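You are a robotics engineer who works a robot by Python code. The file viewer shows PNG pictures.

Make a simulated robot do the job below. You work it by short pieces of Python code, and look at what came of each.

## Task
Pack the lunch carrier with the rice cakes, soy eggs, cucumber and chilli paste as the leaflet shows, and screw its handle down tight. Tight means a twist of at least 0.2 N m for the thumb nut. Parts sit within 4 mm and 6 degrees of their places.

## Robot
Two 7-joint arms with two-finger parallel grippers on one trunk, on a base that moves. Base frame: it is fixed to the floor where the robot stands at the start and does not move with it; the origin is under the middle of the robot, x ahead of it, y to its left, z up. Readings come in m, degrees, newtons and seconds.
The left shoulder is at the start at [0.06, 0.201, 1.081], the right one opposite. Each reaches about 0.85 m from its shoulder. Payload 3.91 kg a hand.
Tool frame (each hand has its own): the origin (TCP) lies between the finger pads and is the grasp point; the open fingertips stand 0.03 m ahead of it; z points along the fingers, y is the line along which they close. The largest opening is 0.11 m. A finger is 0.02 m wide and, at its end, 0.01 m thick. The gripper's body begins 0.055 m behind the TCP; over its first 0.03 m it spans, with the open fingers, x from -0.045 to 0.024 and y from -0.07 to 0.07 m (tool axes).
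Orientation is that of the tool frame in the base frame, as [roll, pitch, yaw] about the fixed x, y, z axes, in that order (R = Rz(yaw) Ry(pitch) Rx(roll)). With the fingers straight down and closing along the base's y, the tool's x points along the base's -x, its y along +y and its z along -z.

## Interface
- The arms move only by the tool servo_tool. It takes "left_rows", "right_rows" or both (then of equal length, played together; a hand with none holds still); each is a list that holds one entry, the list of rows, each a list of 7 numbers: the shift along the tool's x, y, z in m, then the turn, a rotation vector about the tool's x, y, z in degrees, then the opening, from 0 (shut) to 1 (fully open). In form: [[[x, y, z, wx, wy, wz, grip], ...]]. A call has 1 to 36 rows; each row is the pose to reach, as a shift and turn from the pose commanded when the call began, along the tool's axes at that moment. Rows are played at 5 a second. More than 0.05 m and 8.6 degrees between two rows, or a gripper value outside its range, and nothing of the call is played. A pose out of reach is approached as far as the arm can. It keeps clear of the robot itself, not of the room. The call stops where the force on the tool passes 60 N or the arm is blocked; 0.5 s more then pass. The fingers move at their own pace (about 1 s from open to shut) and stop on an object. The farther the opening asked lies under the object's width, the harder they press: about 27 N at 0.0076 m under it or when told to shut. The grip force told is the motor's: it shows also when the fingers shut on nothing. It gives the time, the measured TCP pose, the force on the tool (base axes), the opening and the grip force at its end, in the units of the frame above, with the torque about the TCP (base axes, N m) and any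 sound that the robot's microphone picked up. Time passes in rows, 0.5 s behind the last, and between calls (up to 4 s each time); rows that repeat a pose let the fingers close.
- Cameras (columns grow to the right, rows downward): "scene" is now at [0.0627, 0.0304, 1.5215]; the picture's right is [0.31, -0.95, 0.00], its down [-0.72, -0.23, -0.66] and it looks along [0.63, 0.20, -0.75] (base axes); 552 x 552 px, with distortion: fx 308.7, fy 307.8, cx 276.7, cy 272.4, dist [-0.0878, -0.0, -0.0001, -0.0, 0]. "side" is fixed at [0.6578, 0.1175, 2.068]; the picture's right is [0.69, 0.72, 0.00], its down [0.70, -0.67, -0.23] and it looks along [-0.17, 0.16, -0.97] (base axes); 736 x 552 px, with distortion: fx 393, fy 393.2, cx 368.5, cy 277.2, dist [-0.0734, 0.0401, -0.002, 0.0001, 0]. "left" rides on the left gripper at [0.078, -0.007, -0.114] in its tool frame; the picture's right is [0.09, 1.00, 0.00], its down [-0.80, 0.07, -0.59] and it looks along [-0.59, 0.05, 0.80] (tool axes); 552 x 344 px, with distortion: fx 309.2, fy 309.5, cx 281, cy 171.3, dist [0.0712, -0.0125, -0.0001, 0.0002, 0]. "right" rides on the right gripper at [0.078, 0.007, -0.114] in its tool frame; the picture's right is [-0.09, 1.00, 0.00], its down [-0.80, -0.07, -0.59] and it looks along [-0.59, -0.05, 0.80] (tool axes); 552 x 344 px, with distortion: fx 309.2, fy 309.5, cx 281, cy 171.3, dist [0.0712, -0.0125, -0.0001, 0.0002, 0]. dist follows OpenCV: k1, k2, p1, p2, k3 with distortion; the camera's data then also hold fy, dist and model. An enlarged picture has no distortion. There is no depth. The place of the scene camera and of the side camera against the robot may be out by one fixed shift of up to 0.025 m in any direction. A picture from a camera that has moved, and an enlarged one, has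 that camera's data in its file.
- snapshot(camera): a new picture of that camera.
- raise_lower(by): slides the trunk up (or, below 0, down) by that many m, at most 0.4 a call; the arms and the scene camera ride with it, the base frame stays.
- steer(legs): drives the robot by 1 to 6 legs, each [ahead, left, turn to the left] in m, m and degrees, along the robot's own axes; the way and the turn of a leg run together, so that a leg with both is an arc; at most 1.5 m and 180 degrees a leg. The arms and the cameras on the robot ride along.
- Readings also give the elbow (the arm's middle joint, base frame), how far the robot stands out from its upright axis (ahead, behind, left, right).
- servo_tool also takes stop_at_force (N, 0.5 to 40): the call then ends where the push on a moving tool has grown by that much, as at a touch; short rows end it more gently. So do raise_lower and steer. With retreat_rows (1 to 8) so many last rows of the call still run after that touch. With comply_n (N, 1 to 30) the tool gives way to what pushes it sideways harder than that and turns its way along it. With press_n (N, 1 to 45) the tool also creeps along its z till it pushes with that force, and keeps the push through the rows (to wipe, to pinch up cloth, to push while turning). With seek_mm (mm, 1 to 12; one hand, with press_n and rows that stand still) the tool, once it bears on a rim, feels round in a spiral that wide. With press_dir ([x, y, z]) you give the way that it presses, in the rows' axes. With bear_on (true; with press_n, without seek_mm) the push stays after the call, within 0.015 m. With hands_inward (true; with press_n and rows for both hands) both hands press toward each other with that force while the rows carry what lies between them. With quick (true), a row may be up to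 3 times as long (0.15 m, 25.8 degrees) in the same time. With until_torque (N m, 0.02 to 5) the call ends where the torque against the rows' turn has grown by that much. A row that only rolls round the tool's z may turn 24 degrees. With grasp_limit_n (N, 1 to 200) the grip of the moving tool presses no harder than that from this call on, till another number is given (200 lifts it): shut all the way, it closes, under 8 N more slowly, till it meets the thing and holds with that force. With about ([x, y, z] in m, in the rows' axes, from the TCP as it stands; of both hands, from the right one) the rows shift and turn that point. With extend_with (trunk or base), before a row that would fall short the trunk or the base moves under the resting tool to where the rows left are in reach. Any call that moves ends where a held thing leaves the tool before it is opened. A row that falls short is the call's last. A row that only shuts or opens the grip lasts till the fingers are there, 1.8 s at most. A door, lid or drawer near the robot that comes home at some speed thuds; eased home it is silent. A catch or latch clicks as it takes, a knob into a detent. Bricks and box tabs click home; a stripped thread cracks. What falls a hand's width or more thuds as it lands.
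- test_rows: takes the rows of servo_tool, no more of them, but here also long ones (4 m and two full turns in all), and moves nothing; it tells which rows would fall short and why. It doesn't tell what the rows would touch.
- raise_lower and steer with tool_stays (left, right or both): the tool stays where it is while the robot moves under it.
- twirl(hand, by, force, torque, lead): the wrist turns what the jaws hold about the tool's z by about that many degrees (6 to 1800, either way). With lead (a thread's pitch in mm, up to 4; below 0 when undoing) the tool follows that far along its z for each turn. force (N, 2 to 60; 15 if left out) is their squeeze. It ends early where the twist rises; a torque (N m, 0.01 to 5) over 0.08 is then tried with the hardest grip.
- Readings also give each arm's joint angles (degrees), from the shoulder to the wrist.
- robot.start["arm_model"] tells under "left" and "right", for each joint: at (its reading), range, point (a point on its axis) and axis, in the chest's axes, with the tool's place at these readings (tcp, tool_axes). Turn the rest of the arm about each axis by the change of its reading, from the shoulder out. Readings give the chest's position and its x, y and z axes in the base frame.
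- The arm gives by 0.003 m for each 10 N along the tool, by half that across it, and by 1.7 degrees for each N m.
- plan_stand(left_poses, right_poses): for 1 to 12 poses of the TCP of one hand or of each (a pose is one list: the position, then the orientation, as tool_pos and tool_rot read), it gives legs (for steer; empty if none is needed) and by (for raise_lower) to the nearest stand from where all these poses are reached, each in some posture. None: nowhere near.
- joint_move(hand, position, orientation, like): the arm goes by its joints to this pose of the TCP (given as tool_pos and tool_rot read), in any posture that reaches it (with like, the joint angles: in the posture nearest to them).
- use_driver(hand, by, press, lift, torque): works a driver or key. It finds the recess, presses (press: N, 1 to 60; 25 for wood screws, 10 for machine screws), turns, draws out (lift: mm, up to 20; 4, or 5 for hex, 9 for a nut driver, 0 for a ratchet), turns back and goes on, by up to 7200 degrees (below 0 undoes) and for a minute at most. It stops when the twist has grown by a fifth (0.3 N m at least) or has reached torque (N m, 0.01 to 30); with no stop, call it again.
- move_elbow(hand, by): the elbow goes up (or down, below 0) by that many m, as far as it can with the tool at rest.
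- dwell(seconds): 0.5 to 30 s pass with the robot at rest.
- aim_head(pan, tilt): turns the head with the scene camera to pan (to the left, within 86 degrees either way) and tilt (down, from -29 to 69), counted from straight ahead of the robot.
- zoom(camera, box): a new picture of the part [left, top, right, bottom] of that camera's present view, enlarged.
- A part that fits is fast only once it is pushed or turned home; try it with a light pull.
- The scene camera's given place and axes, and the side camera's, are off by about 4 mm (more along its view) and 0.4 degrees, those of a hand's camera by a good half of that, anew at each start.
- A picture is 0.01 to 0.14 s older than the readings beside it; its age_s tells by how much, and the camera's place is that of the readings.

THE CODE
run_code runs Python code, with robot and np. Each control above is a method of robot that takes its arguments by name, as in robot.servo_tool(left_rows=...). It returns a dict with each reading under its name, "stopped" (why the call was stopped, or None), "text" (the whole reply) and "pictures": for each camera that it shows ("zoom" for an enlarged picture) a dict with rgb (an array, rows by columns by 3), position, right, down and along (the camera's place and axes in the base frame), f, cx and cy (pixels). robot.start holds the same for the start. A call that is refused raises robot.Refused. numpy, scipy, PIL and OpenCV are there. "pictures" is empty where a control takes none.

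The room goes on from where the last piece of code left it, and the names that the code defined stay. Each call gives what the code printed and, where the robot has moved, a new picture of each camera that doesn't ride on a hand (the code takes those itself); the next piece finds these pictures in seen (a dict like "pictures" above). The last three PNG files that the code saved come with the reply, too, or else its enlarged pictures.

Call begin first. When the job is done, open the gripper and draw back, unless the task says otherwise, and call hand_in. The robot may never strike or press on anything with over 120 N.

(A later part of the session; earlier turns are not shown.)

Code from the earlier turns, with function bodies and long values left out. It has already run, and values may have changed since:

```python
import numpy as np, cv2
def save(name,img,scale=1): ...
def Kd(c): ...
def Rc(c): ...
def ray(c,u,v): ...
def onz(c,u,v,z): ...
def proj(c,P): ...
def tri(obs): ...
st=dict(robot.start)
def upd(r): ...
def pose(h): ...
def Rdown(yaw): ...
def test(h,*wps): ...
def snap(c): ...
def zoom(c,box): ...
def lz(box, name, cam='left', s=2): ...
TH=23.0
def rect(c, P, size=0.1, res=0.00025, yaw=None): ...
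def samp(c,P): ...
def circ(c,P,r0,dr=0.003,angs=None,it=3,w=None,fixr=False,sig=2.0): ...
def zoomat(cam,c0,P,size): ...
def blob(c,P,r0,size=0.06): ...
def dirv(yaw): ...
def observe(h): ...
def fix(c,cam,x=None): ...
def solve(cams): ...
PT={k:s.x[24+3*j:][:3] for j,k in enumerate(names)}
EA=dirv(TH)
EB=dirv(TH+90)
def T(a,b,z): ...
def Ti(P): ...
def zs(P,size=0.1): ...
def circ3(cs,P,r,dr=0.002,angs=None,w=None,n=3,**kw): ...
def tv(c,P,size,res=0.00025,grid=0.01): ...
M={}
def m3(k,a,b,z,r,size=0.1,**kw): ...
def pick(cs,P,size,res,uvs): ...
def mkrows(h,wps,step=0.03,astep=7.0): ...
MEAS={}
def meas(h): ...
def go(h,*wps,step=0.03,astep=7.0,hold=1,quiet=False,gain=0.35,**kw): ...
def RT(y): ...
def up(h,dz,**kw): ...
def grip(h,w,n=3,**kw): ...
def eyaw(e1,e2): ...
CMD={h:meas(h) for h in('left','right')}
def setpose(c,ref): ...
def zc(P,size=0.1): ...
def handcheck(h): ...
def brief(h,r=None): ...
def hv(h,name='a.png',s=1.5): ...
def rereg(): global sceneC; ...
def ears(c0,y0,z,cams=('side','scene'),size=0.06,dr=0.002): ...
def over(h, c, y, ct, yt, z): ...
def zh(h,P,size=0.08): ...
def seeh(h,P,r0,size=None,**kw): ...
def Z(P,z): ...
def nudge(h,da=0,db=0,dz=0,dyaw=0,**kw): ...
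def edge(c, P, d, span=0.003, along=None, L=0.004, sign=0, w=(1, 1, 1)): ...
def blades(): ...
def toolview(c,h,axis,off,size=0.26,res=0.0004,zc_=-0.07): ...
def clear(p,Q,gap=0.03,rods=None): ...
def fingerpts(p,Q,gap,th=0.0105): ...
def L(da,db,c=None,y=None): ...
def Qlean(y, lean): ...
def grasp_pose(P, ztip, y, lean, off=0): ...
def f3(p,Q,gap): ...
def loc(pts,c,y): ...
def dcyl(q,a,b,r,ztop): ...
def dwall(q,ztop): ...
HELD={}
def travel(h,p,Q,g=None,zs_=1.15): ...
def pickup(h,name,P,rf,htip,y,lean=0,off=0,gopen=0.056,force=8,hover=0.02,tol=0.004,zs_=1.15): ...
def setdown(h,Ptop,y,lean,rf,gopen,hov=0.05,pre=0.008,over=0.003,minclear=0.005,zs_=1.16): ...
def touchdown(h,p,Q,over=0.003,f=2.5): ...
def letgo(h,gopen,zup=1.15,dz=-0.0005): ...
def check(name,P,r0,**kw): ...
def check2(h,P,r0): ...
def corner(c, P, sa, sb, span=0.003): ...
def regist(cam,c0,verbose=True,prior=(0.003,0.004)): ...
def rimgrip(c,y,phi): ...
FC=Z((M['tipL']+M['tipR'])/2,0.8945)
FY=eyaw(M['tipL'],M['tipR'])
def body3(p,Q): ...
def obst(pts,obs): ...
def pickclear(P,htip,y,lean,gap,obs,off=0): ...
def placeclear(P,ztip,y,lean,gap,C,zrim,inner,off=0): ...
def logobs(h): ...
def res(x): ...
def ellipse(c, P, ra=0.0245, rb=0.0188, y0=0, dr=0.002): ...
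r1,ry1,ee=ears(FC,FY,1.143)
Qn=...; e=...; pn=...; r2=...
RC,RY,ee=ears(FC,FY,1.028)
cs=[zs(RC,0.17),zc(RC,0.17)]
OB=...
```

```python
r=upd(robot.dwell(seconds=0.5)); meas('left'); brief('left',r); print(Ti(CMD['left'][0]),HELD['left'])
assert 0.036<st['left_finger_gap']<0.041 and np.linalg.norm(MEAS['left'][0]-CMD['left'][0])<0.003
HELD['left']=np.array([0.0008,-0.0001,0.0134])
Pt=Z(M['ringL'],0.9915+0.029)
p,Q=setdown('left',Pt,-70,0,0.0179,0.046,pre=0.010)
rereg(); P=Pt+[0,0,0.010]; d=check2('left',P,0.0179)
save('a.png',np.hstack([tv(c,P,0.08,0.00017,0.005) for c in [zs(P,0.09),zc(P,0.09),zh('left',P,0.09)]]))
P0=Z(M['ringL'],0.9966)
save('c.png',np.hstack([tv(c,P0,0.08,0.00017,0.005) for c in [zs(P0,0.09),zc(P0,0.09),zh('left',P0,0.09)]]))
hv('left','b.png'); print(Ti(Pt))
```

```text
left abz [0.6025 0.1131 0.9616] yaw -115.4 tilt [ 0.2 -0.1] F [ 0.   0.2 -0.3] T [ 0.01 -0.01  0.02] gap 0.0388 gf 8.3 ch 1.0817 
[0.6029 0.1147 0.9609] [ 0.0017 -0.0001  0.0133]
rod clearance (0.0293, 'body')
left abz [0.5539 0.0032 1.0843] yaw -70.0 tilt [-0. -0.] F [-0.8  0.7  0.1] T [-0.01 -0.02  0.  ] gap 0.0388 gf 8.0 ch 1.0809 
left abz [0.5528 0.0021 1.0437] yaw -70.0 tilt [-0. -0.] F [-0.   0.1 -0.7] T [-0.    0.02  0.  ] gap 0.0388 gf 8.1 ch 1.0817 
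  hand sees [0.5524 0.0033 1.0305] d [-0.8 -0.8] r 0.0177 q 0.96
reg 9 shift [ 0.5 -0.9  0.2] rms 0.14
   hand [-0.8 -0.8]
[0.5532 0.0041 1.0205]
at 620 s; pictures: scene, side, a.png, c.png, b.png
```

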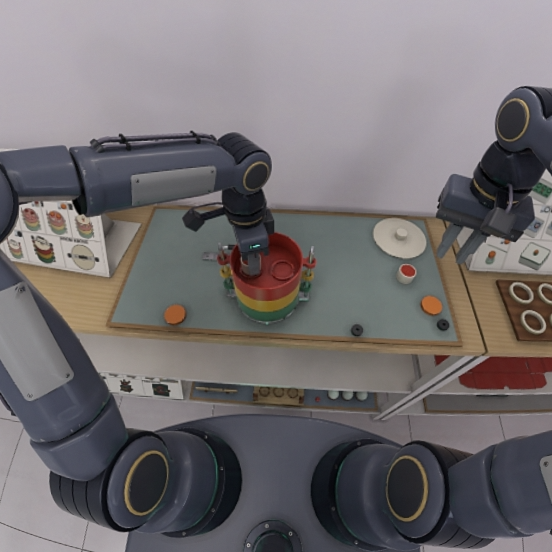

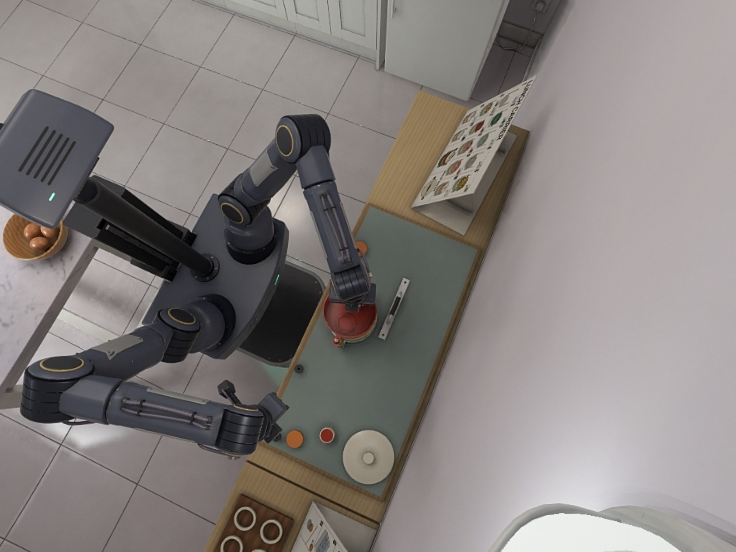

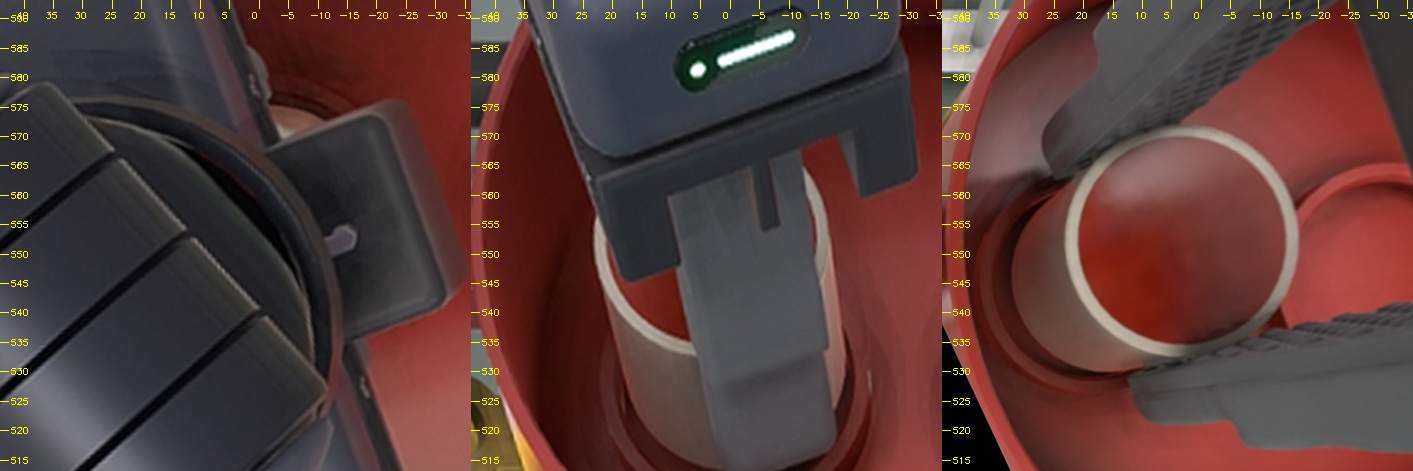

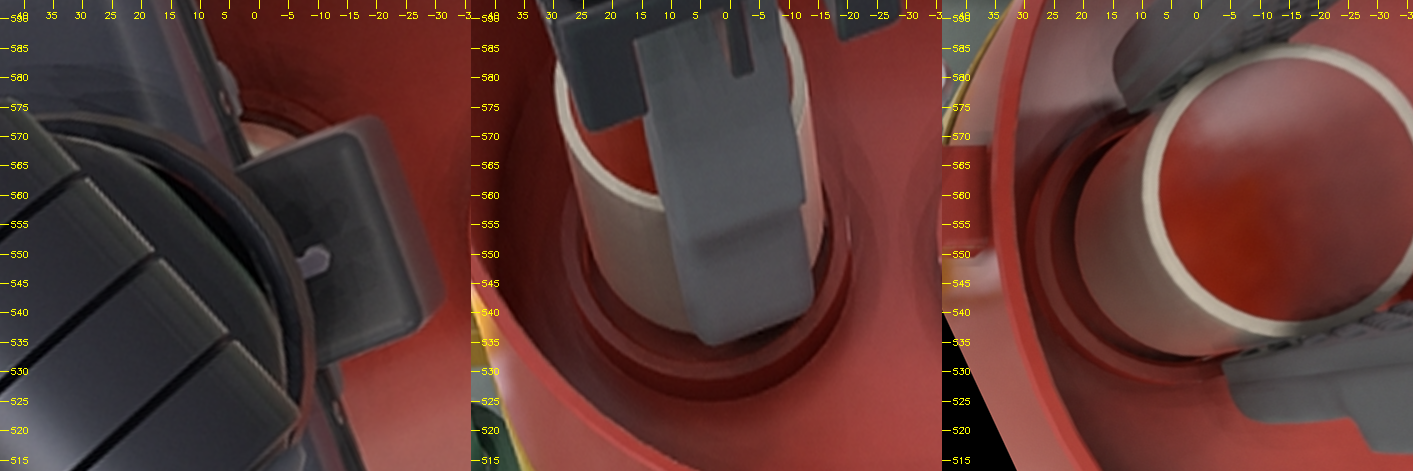

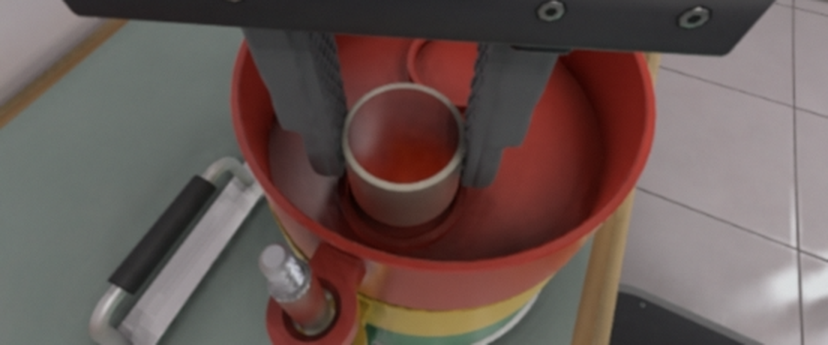

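```python
p2=Z(CMD['left'][0]+T(0.0003,0.0007,0),p[2])
go('left',(p2+[0,0,0.008],CMD['left'][1]),gain=0); check2('left',Pt+[0,0,0.008],0.0179)
r=touchdown('left',p2,CMD['left'][1]); hv('left')
```

```text
left abz [0.5534 0.0037 1.0414] yaw -70.0 tilt [-0. -0.] F [0.4 0.2 0.4] T [-0.03  0.03  0.03] gap 0.0388 gf 7.9 ch 1.0817 
   hand [-0.5  1. ]
left abz [0.5535 0.0038 1.0347] yaw -69.9 tilt [-0.1 -0. ] F [-0.5 -0.2 -0.8] T [ 0.01 -0.    0.  ] gap 0.0388 gf 8.6 ch 1.0817 STOP stopped in row 10 (left hand): the force on the tool changed by as much as was asked; the commanded pose now lies on the row's line, as far along as the tool got
  rest 0.8 mm above plan touched
at 624 s; pictures: scene, side, a.png
```

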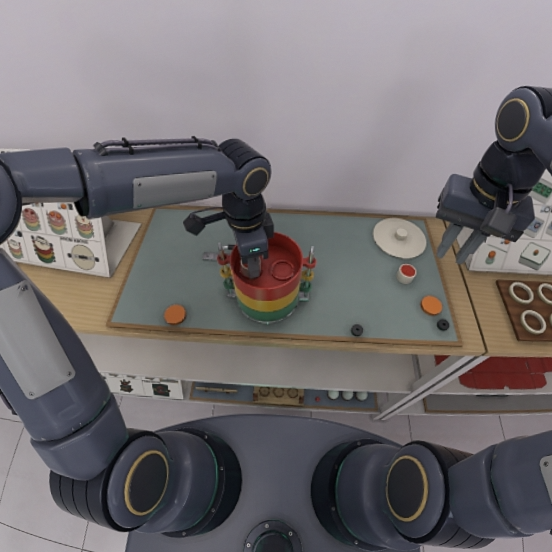

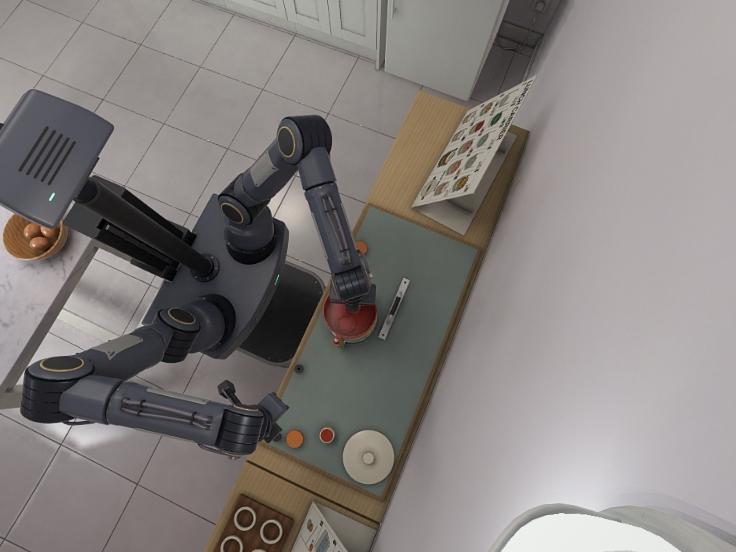

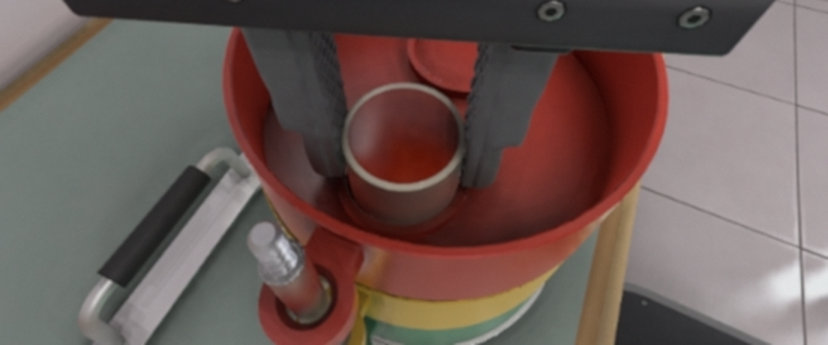

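```python
letgo('left',0.047,zup=1.16)
go('left',(T(0.47,0.24,1.16),RT(-20)),step=0.025,astep=6.5)
rereg(); CUPL=check('cupL',Pt,0.0179)
pickup('right','cupB',PT['cupB']+[0,0,0.0004],0.0179,0.012,-40,0,0,gopen=0.054,force=10)
```

```text
left abz [0.5531 0.0042 1.0332] yaw -70.0 tilt [-0. -0.] F [ 0.2 -0.1  0.6] T [-0.01 -0.01  0.04] gap 0.047 gf 0.1 ch 1.0817 
left abz [0.5528 0.0049 1.1604] yaw -70.0 tilt [ 0.  -0.1] F [-0.6 -0.1  0.1] T [-0.02  0.02 -0.02] gap 0.047 gf 0.2 ch 1.0817 
left abz [0.4697 0.2392 1.1603] yaw -20.0 tilt [0.3 0.1] F [ 0.4  0.7 -0.5] T [-0.02  0.01 -0.03] gap 0.047 gf 0.1 ch 1.0825 
reg 9 shift [-0.6  0.6 -0.5] rms 0.13
cupL [0.5526 0.0046 1.0206] err mm [-0.6  0.5  0.1] [(0.0179, 1.0), (0.0179, 1.0)] 0.15
rod clearance (0.1558, 'cam')
right abz [ 0.6251 -0.3591  0.9677] yaw -39.9 tilt [0. 0.] F [-0.2 -0.3 -0.1] T [0.04 0.01 0.  ] gap 0.0541 gf 0.0 ch 1.0825 
  hand sees [ 0.624  -0.3587  0.9176] d [-0.9  0.9] r 0.0179 q 1.00
right abz [ 0.6249 -0.3593  0.9304] yaw -39.9 tilt [0. 0.] F [-0.1  0.4  0. ] T [0.01 0.02 0.02] gap 0.0541 gf 0.1 ch 1.0822 
  hand sees [ 0.6239 -0.3582  0.9176] d [-1.   1.4] r 0.0178 q 1.00
right abz [ 0.6252 -0.3597  0.9312] yaw -40.0 tilt [-0.3 -0.3] F [-0.1 -0.1  0.8] T [-0.04 -0.03 -0.01] gap 0.0385 gf 8.7 ch 1.0822 
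right abz [ 0.6235 -0.3595  0.9601] yaw -40.0 tilt [-0.3 -0.2] F [ 0.4  0.1 -0.2] T [ 0.01 -0.01 -0.01] gap 0.0385 gf 8.2 ch 1.0821 
  hand sees [ 0.6222 -0.3587  0.9476] d [-2.7  0.9] r 0.0178 q 1.00
  in hand [0.0017 0.0001 0.0128] ideal [-0.0001 -0.0001  0.013 ]
at 644 s; pictures: scene, side, a.png
```

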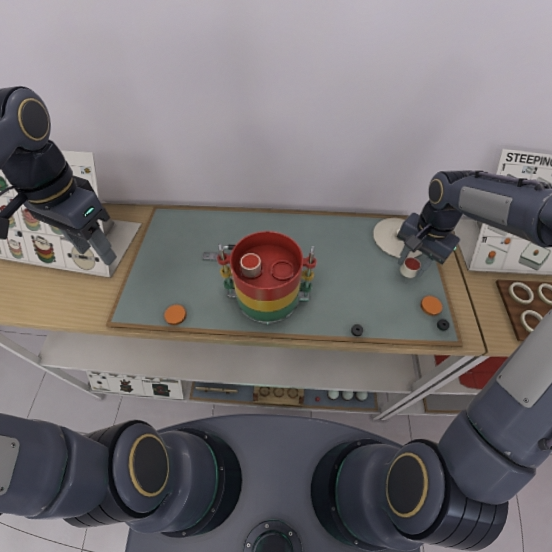

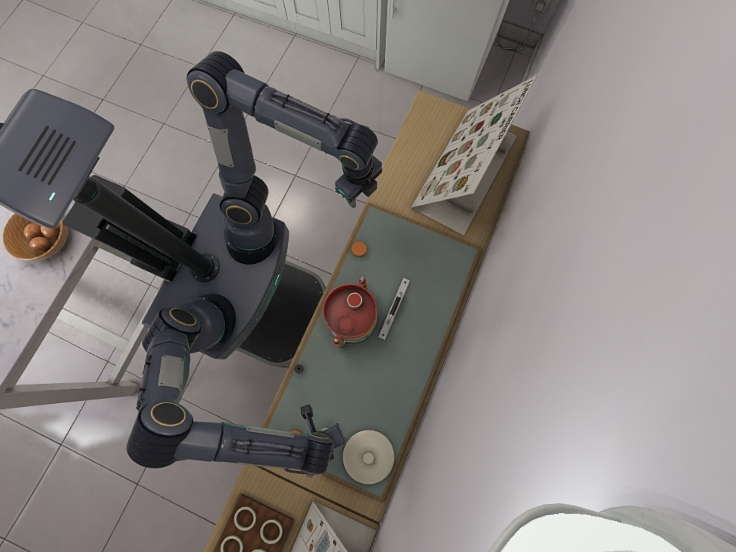

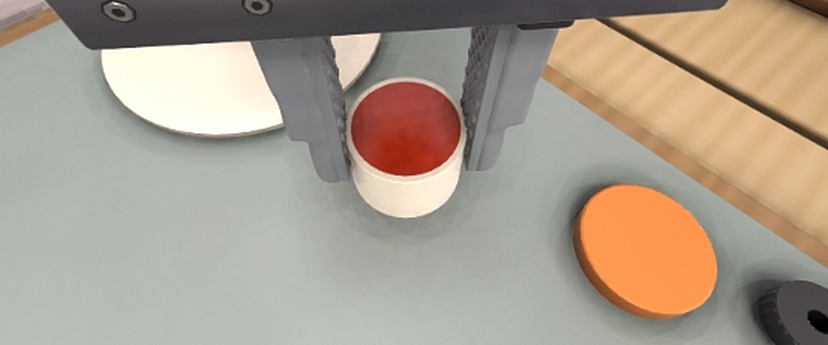

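```python
HELD['right']=np.array([0.0005,0.0,0.013])
Pt=Z(M['ringR'],0.9915+0.029)
print(placeclear(Pt,1.0035,-65,0,0.047,RC,1.032,{'cupL':(0.5526,0.0046,0.02,1.021)}))
p,Q=setdown('right',Pt,-65,0,0.0179,0.047,pre=0.010)
rereg(); P=Pt+[0,0,0.010]; d=check2('right',P,0.0179)
save('a.png',np.hstack([tv(c,P,0.08,0.00017,0.005) for c in [zs(P,0.09),zc(P,0.09),zh('right',P,0.09)]]))
P0=Z(M['ringR'],0.9966); cz=zh('right',P0,0.09)
P1,r_,e,fr=circ(cz,P0,0.0245,0.002,angs=np.arange(115+TH-65,115+TH+65,3),fixr=True); print('ring by hand cam',np.round(Ti(P1-P0)*1000,1),fr)
hv('right','b.png'); print(Ti(Pt))
```

```text
(0.0049, 'wall')
rod clearance (0.0134, 'box')
right abz [ 0.554  -0.0606  1.084 ] yaw -65.1 tilt [ 0.  -0.1] F [-0.1  0.  -0.4] T [ 0.01 -0.01  0.  ] gap 0.0385 gf 8.1 ch 1.0820 
right abz [ 0.5544 -0.06    1.0438] yaw -65.0 tilt [-0. -0.] F [ 0.2 -0.2 -0.3] T [ 0.01 -0.04  0.01] gap 0.0385 gf 8.0 ch 1.0820 
  hand sees [ 0.5536 -0.0582  1.0305] d [-0.3  1.7] r 0.0178 q 1.00
reg 7 shift [-1.  -0.6  0. ] rms 0.07
   hand [-0.3  1.7]
ring by hand cam [ 1.9 -0.1  0. ] 0.75
[ 0.5539 -0.0599  1.0205]
at 656 s; pictures: scene, side, a.png, b.png
```

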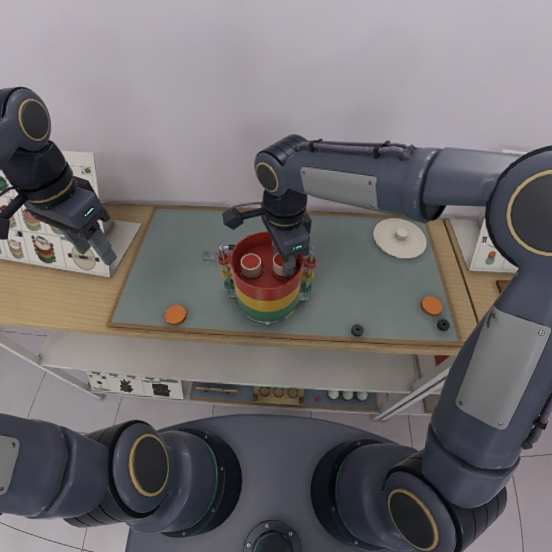

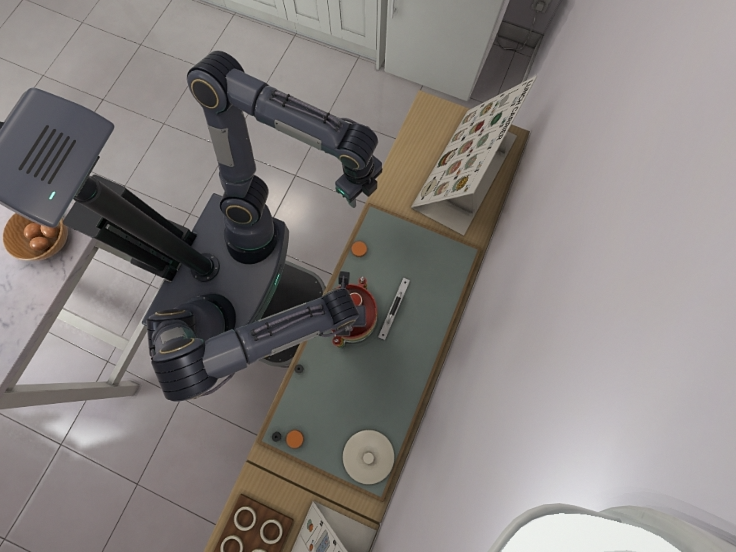

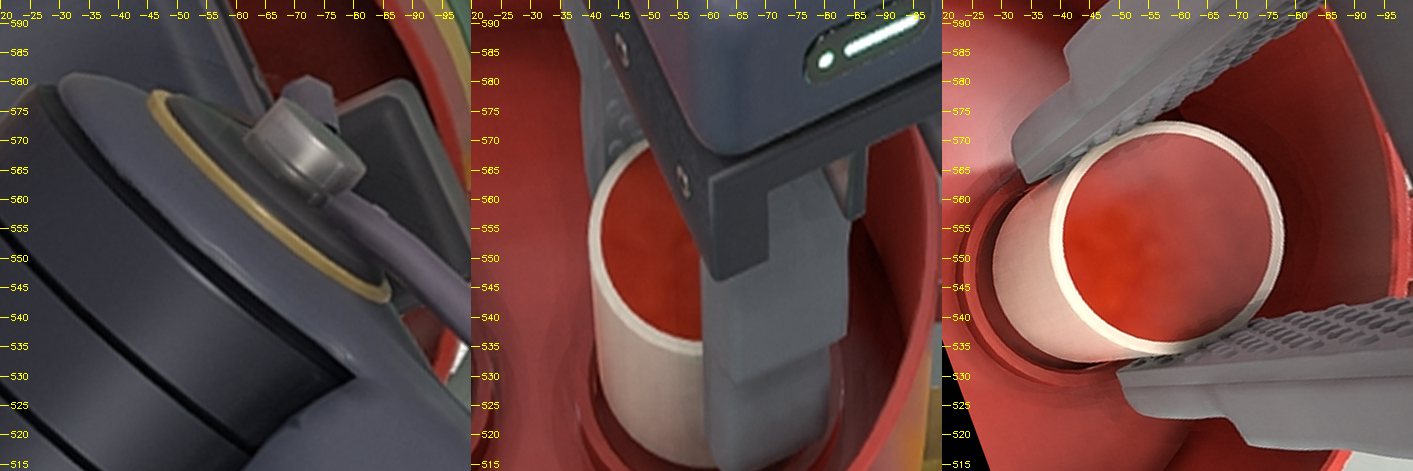

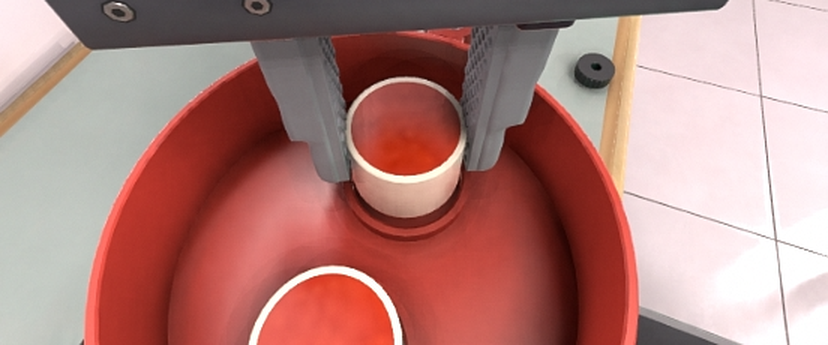

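```python
p2=Z(CMD['right'][0],p[2])
r=touchdown('right',p2,CMD['right'][1])
assert r['stopped'] and MEAS['right'][0][2]-p[2]<0.0025
letgo('right',0.047,zup=1.16)
go('right',(T(0.52,-0.36,1.16),RT(-20)),step=0.025,astep=6.5)
rereg(); CUPR=check('cupR',Pt,0.0179); CUPL=check('cupL',CUPL,0.0179)
save('c.png',np.hstack([tv(c,Z(RC,1.0205),0.16,0.0003,0.01) for c in [zs(RC,0.17),zc(RC,0.17)]]))
save('a.png',zc(M['capA'],0.08)['rgb'],1.3)
```

```text
right abz [ 0.5546 -0.0611  1.0351] yaw -65.1 tilt [-0.1  0. ] F [ 0.2 -0.5  0.9] T [ 0.02  0.04 -0.03] gap 0.0385 gf 7.6 ch 1.0820 STOP stopped in row 12 (right hand): the force on the tool changed by as much as was asked; the commanded pose now lies on the row's line, as far along as the tool got
  rest 1.6 mm above plan touched
right abz [ 0.5547 -0.0598  1.033 ] yaw -65.0 tilt [-0.3 -0. ] F [0.  0.  0.1] T [0.01 0.01 0.01] gap 0.0475 gf 0.2 ch 1.0820 
right abz [ 0.5543 -0.0605  1.1595] yaw -65.0 tilt [-0.3  0.1] F [ 0.2 -0.7 -0.8] T [ 0.03 -0.    0.02] gap 0.0475 gf 0.0 ch 1.0820 
right abz [ 0.5218 -0.3584  1.1578] yaw -19.8 tilt [0.1 0.4] F [ 0.4 -0.3  0.2] T [ 0.01 -0.02 -0.02] gap 0.0475 gf 0.1 ch 1.0810 
reg 8 shift [ 1.   0.1 -0.5] rms 0.10
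cupR [ 0.5539 -0.0599  1.0207] err mm [0.  0.  0.2] [(0.0179, 1.0), (0.0179, 1.0)] 0.12
cupL [0.5526 0.0045 1.0206] err mm [ 0.  -0.   0.1] [(0.0179, 1.0), (0.0179, 1.0)] 0.14
at 669 s; pictures: scene, side, c.png, a.png
```

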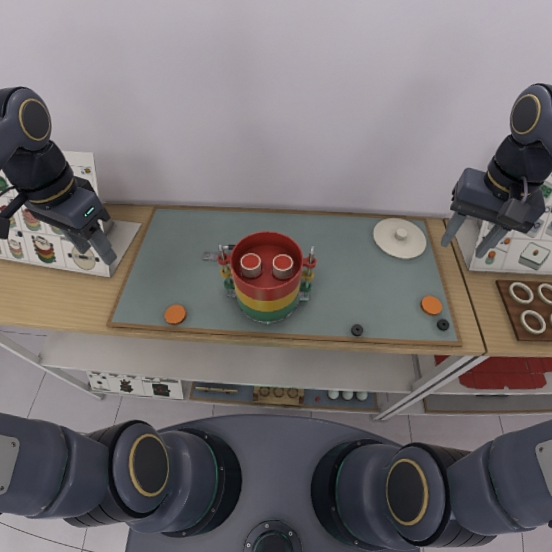

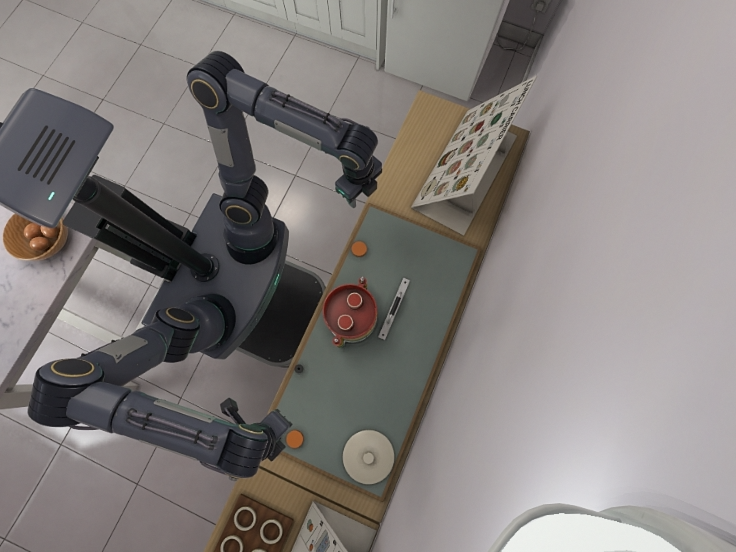

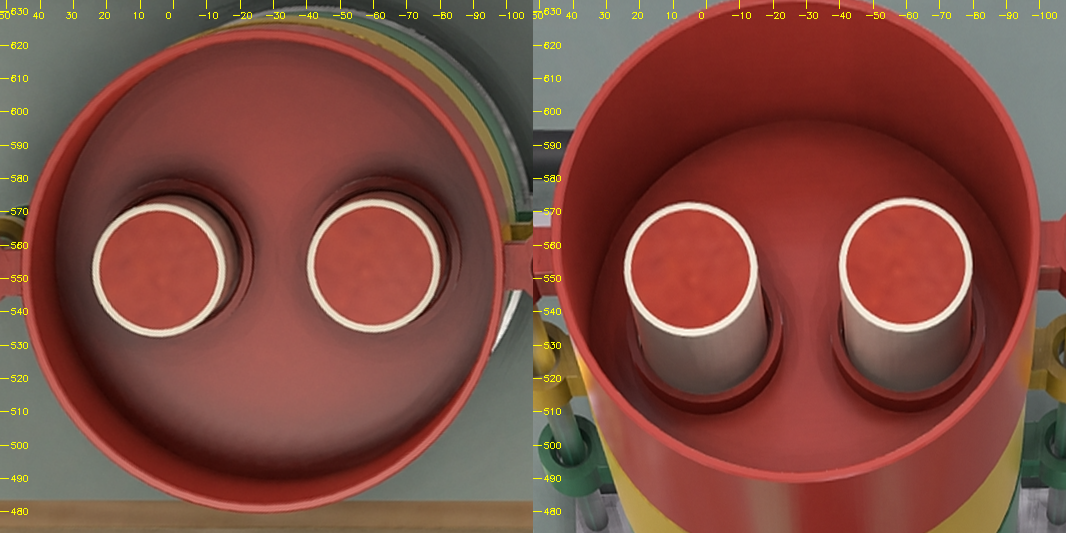

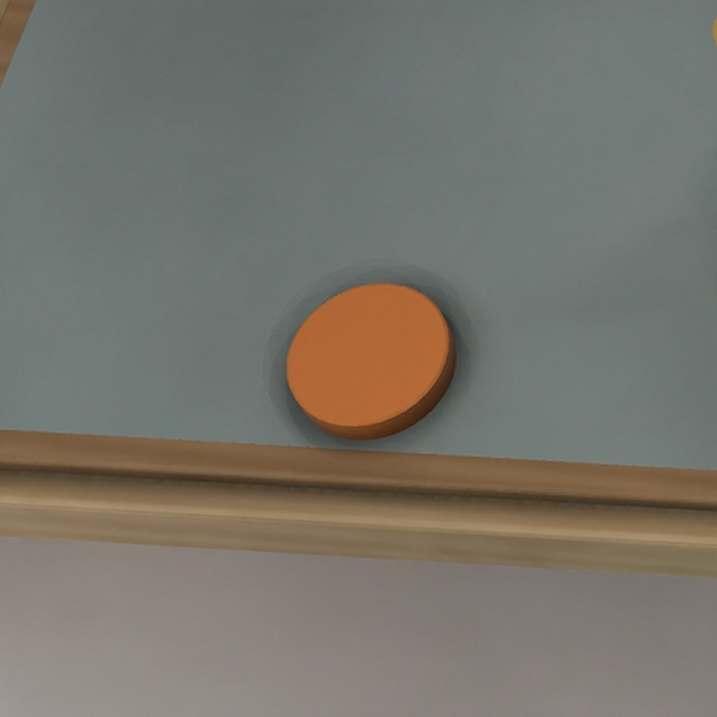

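```python
pickup('right','capB',M['capB'],0.0237,0.0022,-20,0,0,gopen=0.062,force=12,hover=0.025)
P=M['capB']+[0,0,0.03]; rereg(); save('b.png',zc(P,0.12)['rgb'],1.4)
```

```text
rod clearance (0.2293, 'body')
right abz [ 0.544  -0.4092  0.9523] yaw -19.9 tilt [ 0.1 -0.1] F [ 0.3  0.3 -0.3] T [-0.02  0.01 -0.04] gap 0.0627 gf 0.0 ch 1.0810 
  hand sees [ 0.5434 -0.4094  0.8973] d [-1.8 -0.3] r 0.0236 q 1.00
right abz [ 0.5451 -0.4099  0.92  ] yaw -20.1 tilt [-0.1 -0.1] F [ 0.2 -0.8 -0.1] T [ 0.04  0.01 -0.03] gap 0.0627 gf 0.0 ch 1.0810 
  hand sees [ 0.5443 -0.4093  0.8973] d [-0.9 -0.2] r 0.0235 q 0.89
right abz [ 0.5443 -0.4104  0.9208] yaw -20.1 tilt [-0.3  0. ] F [-0.   0.   0.2] T [ 0.01 -0.01  0.03] gap 0.0464 gf 10.4 ch 1.0810 
right abz [ 0.5456 -0.4091  0.9503] yaw -20.1 tilt [-0.4 -0.1] F [-0.3 -0.1 -0.3] T [-0.01 -0.01 -0.01] gap 0.0464 gf 9.8 ch 1.0810 
  hand sees [ 0.5441 -0.4097  0.9273] d [-1.1 -0.6] r 0.0228 q 0.88
  in hand [ 0.0014 -0.0002  0.0232] ideal [0.     0.0003 0.0233]
reg 7 shift [ 0.1 -0.1  0.3] rms 0.09
at 679 s; pictures: scene, side, a.png, b.png
```

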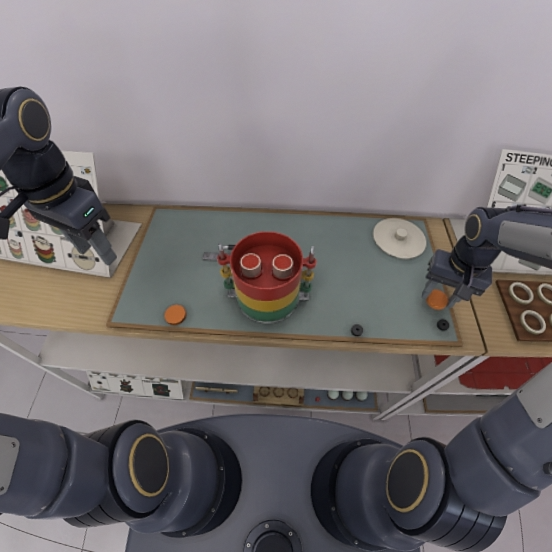

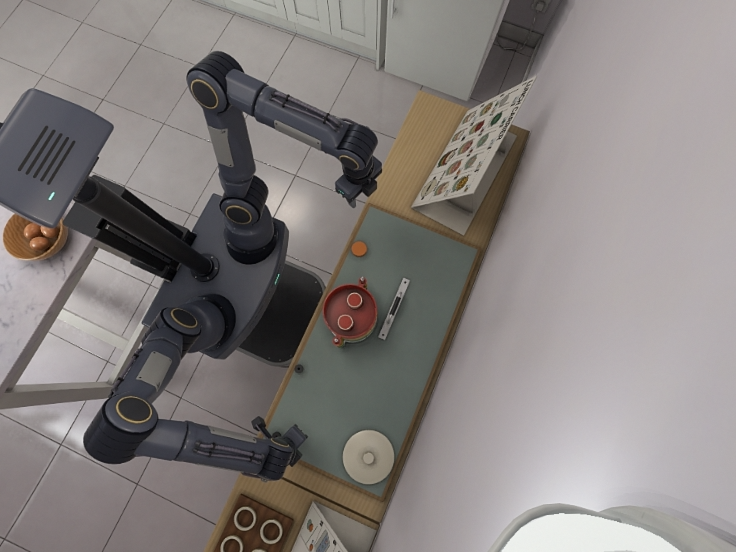

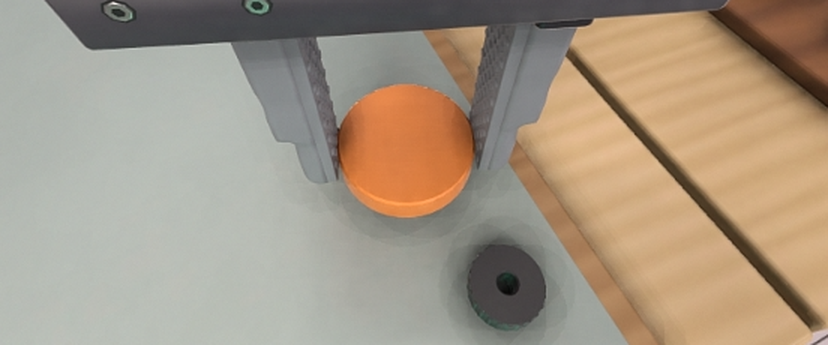

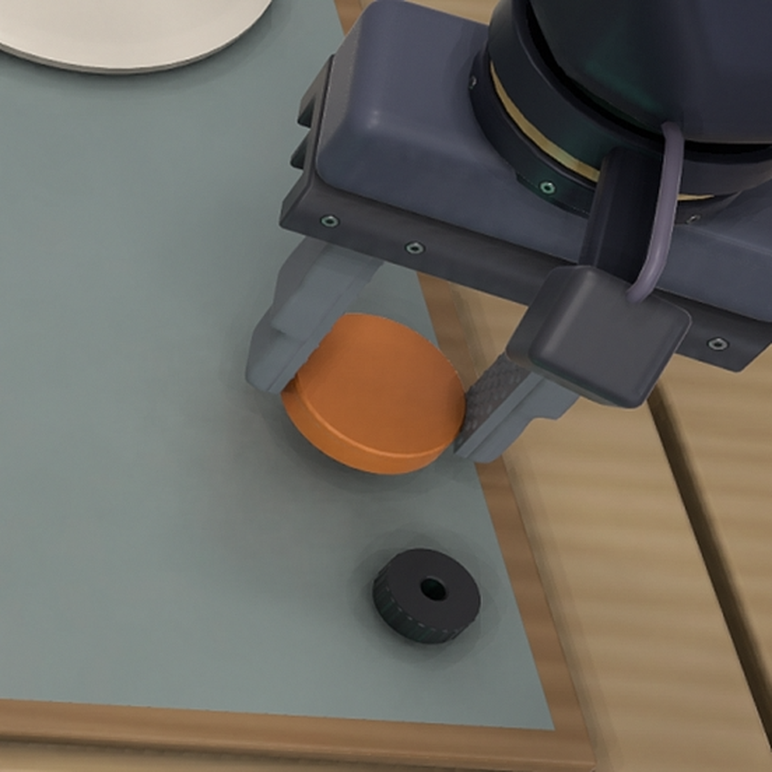

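```python
HELD['right']=np.array([0.0004,0.0,0.0232])
Pt=Z(CUPR,1.0227)
print(placeclear(Pt,1.016,-70,0,0.054,RC,1.032,{'cupL':(0.5526,0.0046,0.024,1.024)}))
p,Q=setdown('right',Pt,-70,0,0.0235,0.054,pre=0.012)
rereg(); P=Pt+[0,0,0.012]
save('a.png',np.hstack([tv(c,P,0.08,0.00017,0.005) for c in [zs(P,0.09),zc(P,0.09),zh('right',P,0.09)]]))
seeh('right',CUPL,0.0179)
hv('right','b.png'); print(Ti(Pt))
```

```text
(0.0067, 'wall')
rod clearance (0.0259, 'box')
right abz [ 0.5536 -0.0604  1.0955] yaw -70.3 tilt [0.3 0.1] F [ 0.5 -0.4  0.1] T [-0.03  0.   -0.01] gap 0.0464 gf 10.0 ch 1.0819 
right abz [ 0.5541 -0.0614  1.0587] yaw -69.8 tilt [-0.2  0.2] F [-0.1 -0.1 -0. ] T [ 0.03 -0.   -0.02] gap 0.0464 gf 9.9 ch 1.0819 
  hand sees [ 0.5546 -0.0607  1.0347] d [ 0.7 -0.8] r 0.0238 q 0.90
reg 7 shift [-1.2 -0.   0.4] rms 0.09
  hand sees [0.5535 0.0067 1.0206] d [0.9 2.1] r 0.0182 q 0.73
[ 0.5539 -0.0599  1.0227]
at 692 s; pictures: scene, side, a.png, b.png
```

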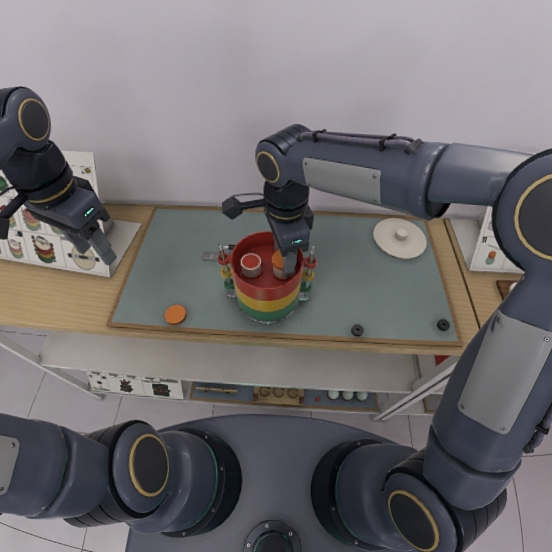

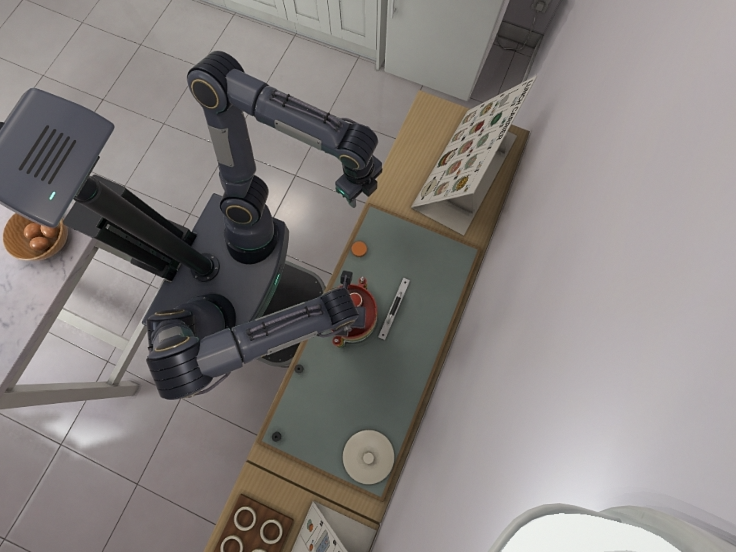

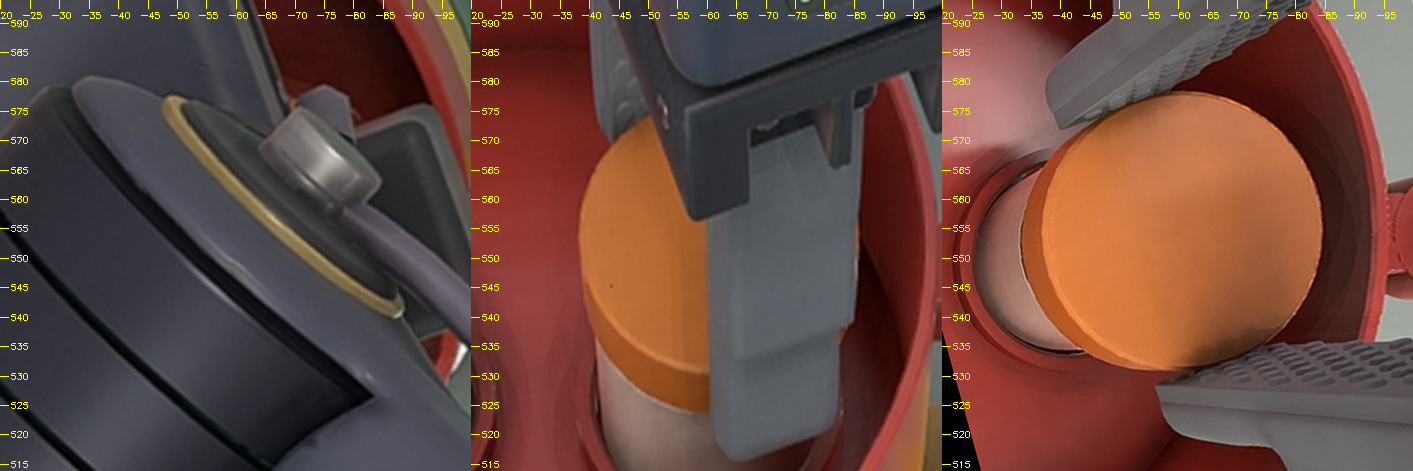

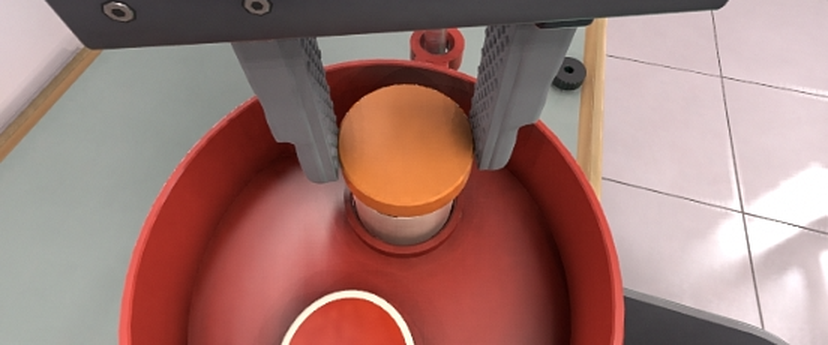

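```python
def capb(P,side=1):
    c=zc(P,0.07); return edge(c,P+side*0.0237*EB,side*EB,0.004,along=EA,L=0.002,sign=-1,w=(1,1,-1))*side
print('b err',capb(P))
nudge('right',0,0.0017,-0.002); P=Pt+[0,0,0.010]; e=capb(P); print('b err',e)
if abs(e)>0.0006: nudge('right',0,-0.7*e,0); print('b err',capb(P))
p2=Z(CMD['right'][0],p[2])
r=touchdown('right',p2,CMD['right'][1],over=0.003,f=3)
P=Z(Pt,Pt[2]+MEAS['right'][0][2]-p[2])
save('a.png',np.hstack([tv(c,P,0.08,0.00017,0.005) for c in [zc(P,0.09),zh('right',P,0.09)]]))
```

```text
b err -0.0021000000000000116
right abz [ 0.5538 -0.0597  1.0572] yaw -69.8 tilt [-0.2  0.2] F [-1.6 -0.6 -0.8] T [-0.01  0.03  0.01] gap 0.0464 gf 10.3 ch 1.0819 
b err -0.00015000000000002338
right abz [ 0.5551 -0.0588  1.0469] yaw -69.8 tilt [-0.2  0.2] F [-0.4  0.9  3.2] T [0.01 0.01 0.01] gap 0.0464 gf 10.2 ch 1.0819 STOP stopped in row 13 (right hand): the force on the tool changed by as much as was asked; the commanded pose now lies on the row's line, as far along as the tool got heard: snap
  rest 1.0 mm above plan touched
at 695 s; pictures: scene, side, a.png
```

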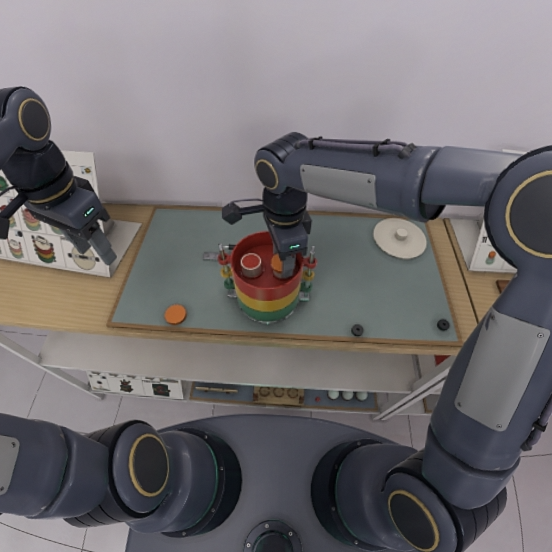

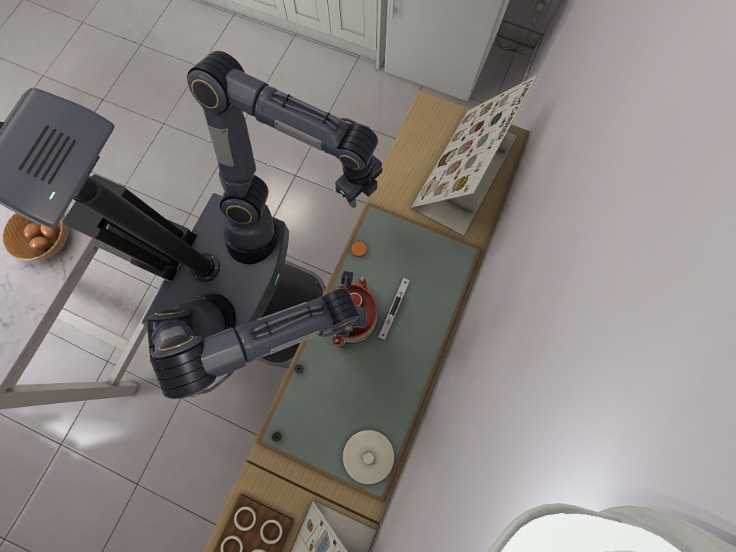

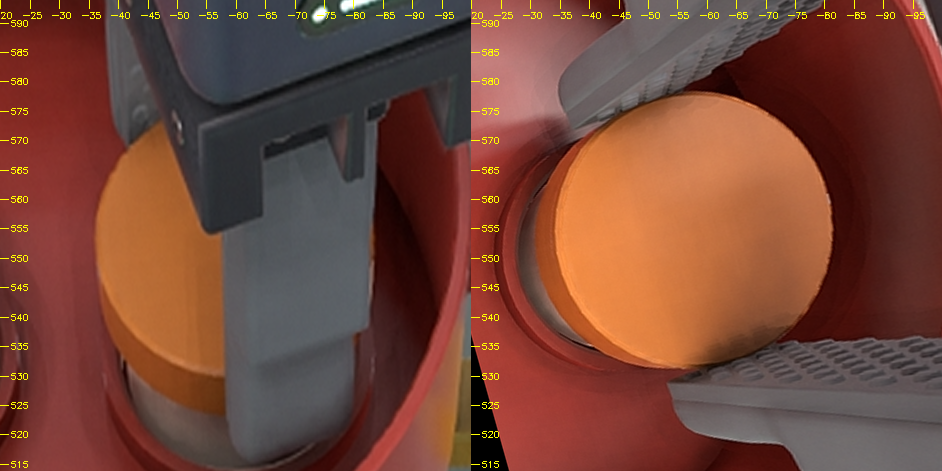

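```python
nudge('right',dz=-0.0012,hold=3)
nudge('right',dz=0.0015,hold=1)
letgo('right',0.055,zup=1.16,dz=0)
go('right',(T(0.52,-0.36,1.16),RT(-20)),step=0.025,astep=6.5)
rereg(); CAPR=check('capR',Z(CUPR,1.0227),0.0237)
pickup('left','capA',M['capA'],0.0237,0.0022,-10,0,0,gopen=0.062,force=12,hover=0.025)
```

```text
right abz [ 0.5551 -0.0589  1.0469] yaw -69.8 tilt [-0.2  0.2] F [-0.3  0.4  4.1] T [0.05 0.04 0.01] gap 0.0464 gf 10.1 ch 1.0819 
right abz [ 0.5551 -0.059   1.0469] yaw -69.8 tilt [-0.2  0.2] F [-0.2 -0.   3. ] T [ 0.05 -0.02  0.01] gap 0.0464 gf 10.1 ch 1.0818 
right abz [ 0.5545 -0.0582  1.0464] yaw -69.7 tilt [-0.3 -0.3] F [-0.   0.3  0.3] T [-0.02 -0.02 -0.01] gap 0.0555 gf 0.1 ch 1.0819 
right abz [ 0.554  -0.0579  1.1597] yaw -69.6 tilt [-0.3 -0.3] F [-0.2  0.6 -0.5] T [ 0.02 -0.01  0.03] gap 0.0555 gf 0.1 ch 1.0819 
right abz [ 0.5186 -0.3593  1.1594] yaw -20.5 tilt [0.3 0.1] F [ 0.1  0.5 -0.1] T [0.03 0.02 0.03] gap 0.0555 gf 0.1 ch 1.0821 
reg 7 shift [ 0.8  0.4 -0.4] rms 0.09
capR [ 0.554 -0.059  1.023] err mm [0.1 0.8 0.3] [(0.0232, 0.93), (0.0237, 0.99)] 0.01
rod clearance (0.0735, 'body')
left abz [0.4871 0.1765 0.9523] yaw -10.0 tilt [-0.1  0. ] F [ 0.2  0.1 -0.3] T [-0.02  0.04  0.05] gap 0.062 gf 0.0 ch 1.0821 
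  hand sees [0.4872 0.1787 0.8972] d [-0.2  1.6] r 0.0237 q 0.98
left abz [0.4876 0.1758 0.9203] yaw -9.9 tilt [-0.1 -0.1] F [ 1.  -0.5  0.4] T [-0.    0.02  0.01] gap 0.062 gf 0.1 ch 1.0821 
  hand sees [0.4864 0.1765 0.8972] d [-1.  -0.7] r 0.0235 q 0.88
left abz [0.4877 0.1755 0.9206] yaw -9.9 tilt [-0.  -0.1] F [0.5 0.1 0.9] T [ 0.   -0.02  0.03] gap 0.0468 gf 10.1 ch 1.0821 
left abz [0.4867 0.1764 0.9508] yaw -9.9 tilt [-0. -0.] F [-0.1 -0.2 -0.1] T [ 0.01  0.04 -0.01] gap 0.0468 gf 9.7 ch 1.0821 
  hand sees [0.4864 0.1755 0.9272] d [-1.  -1.7] r 0.0231 q 0.84
  in hand [ 0.0006 -0.0009  0.0235] ideal [0.0001 0.0005 0.0235]
at 716 s; pictures: scene, side, a.png
```

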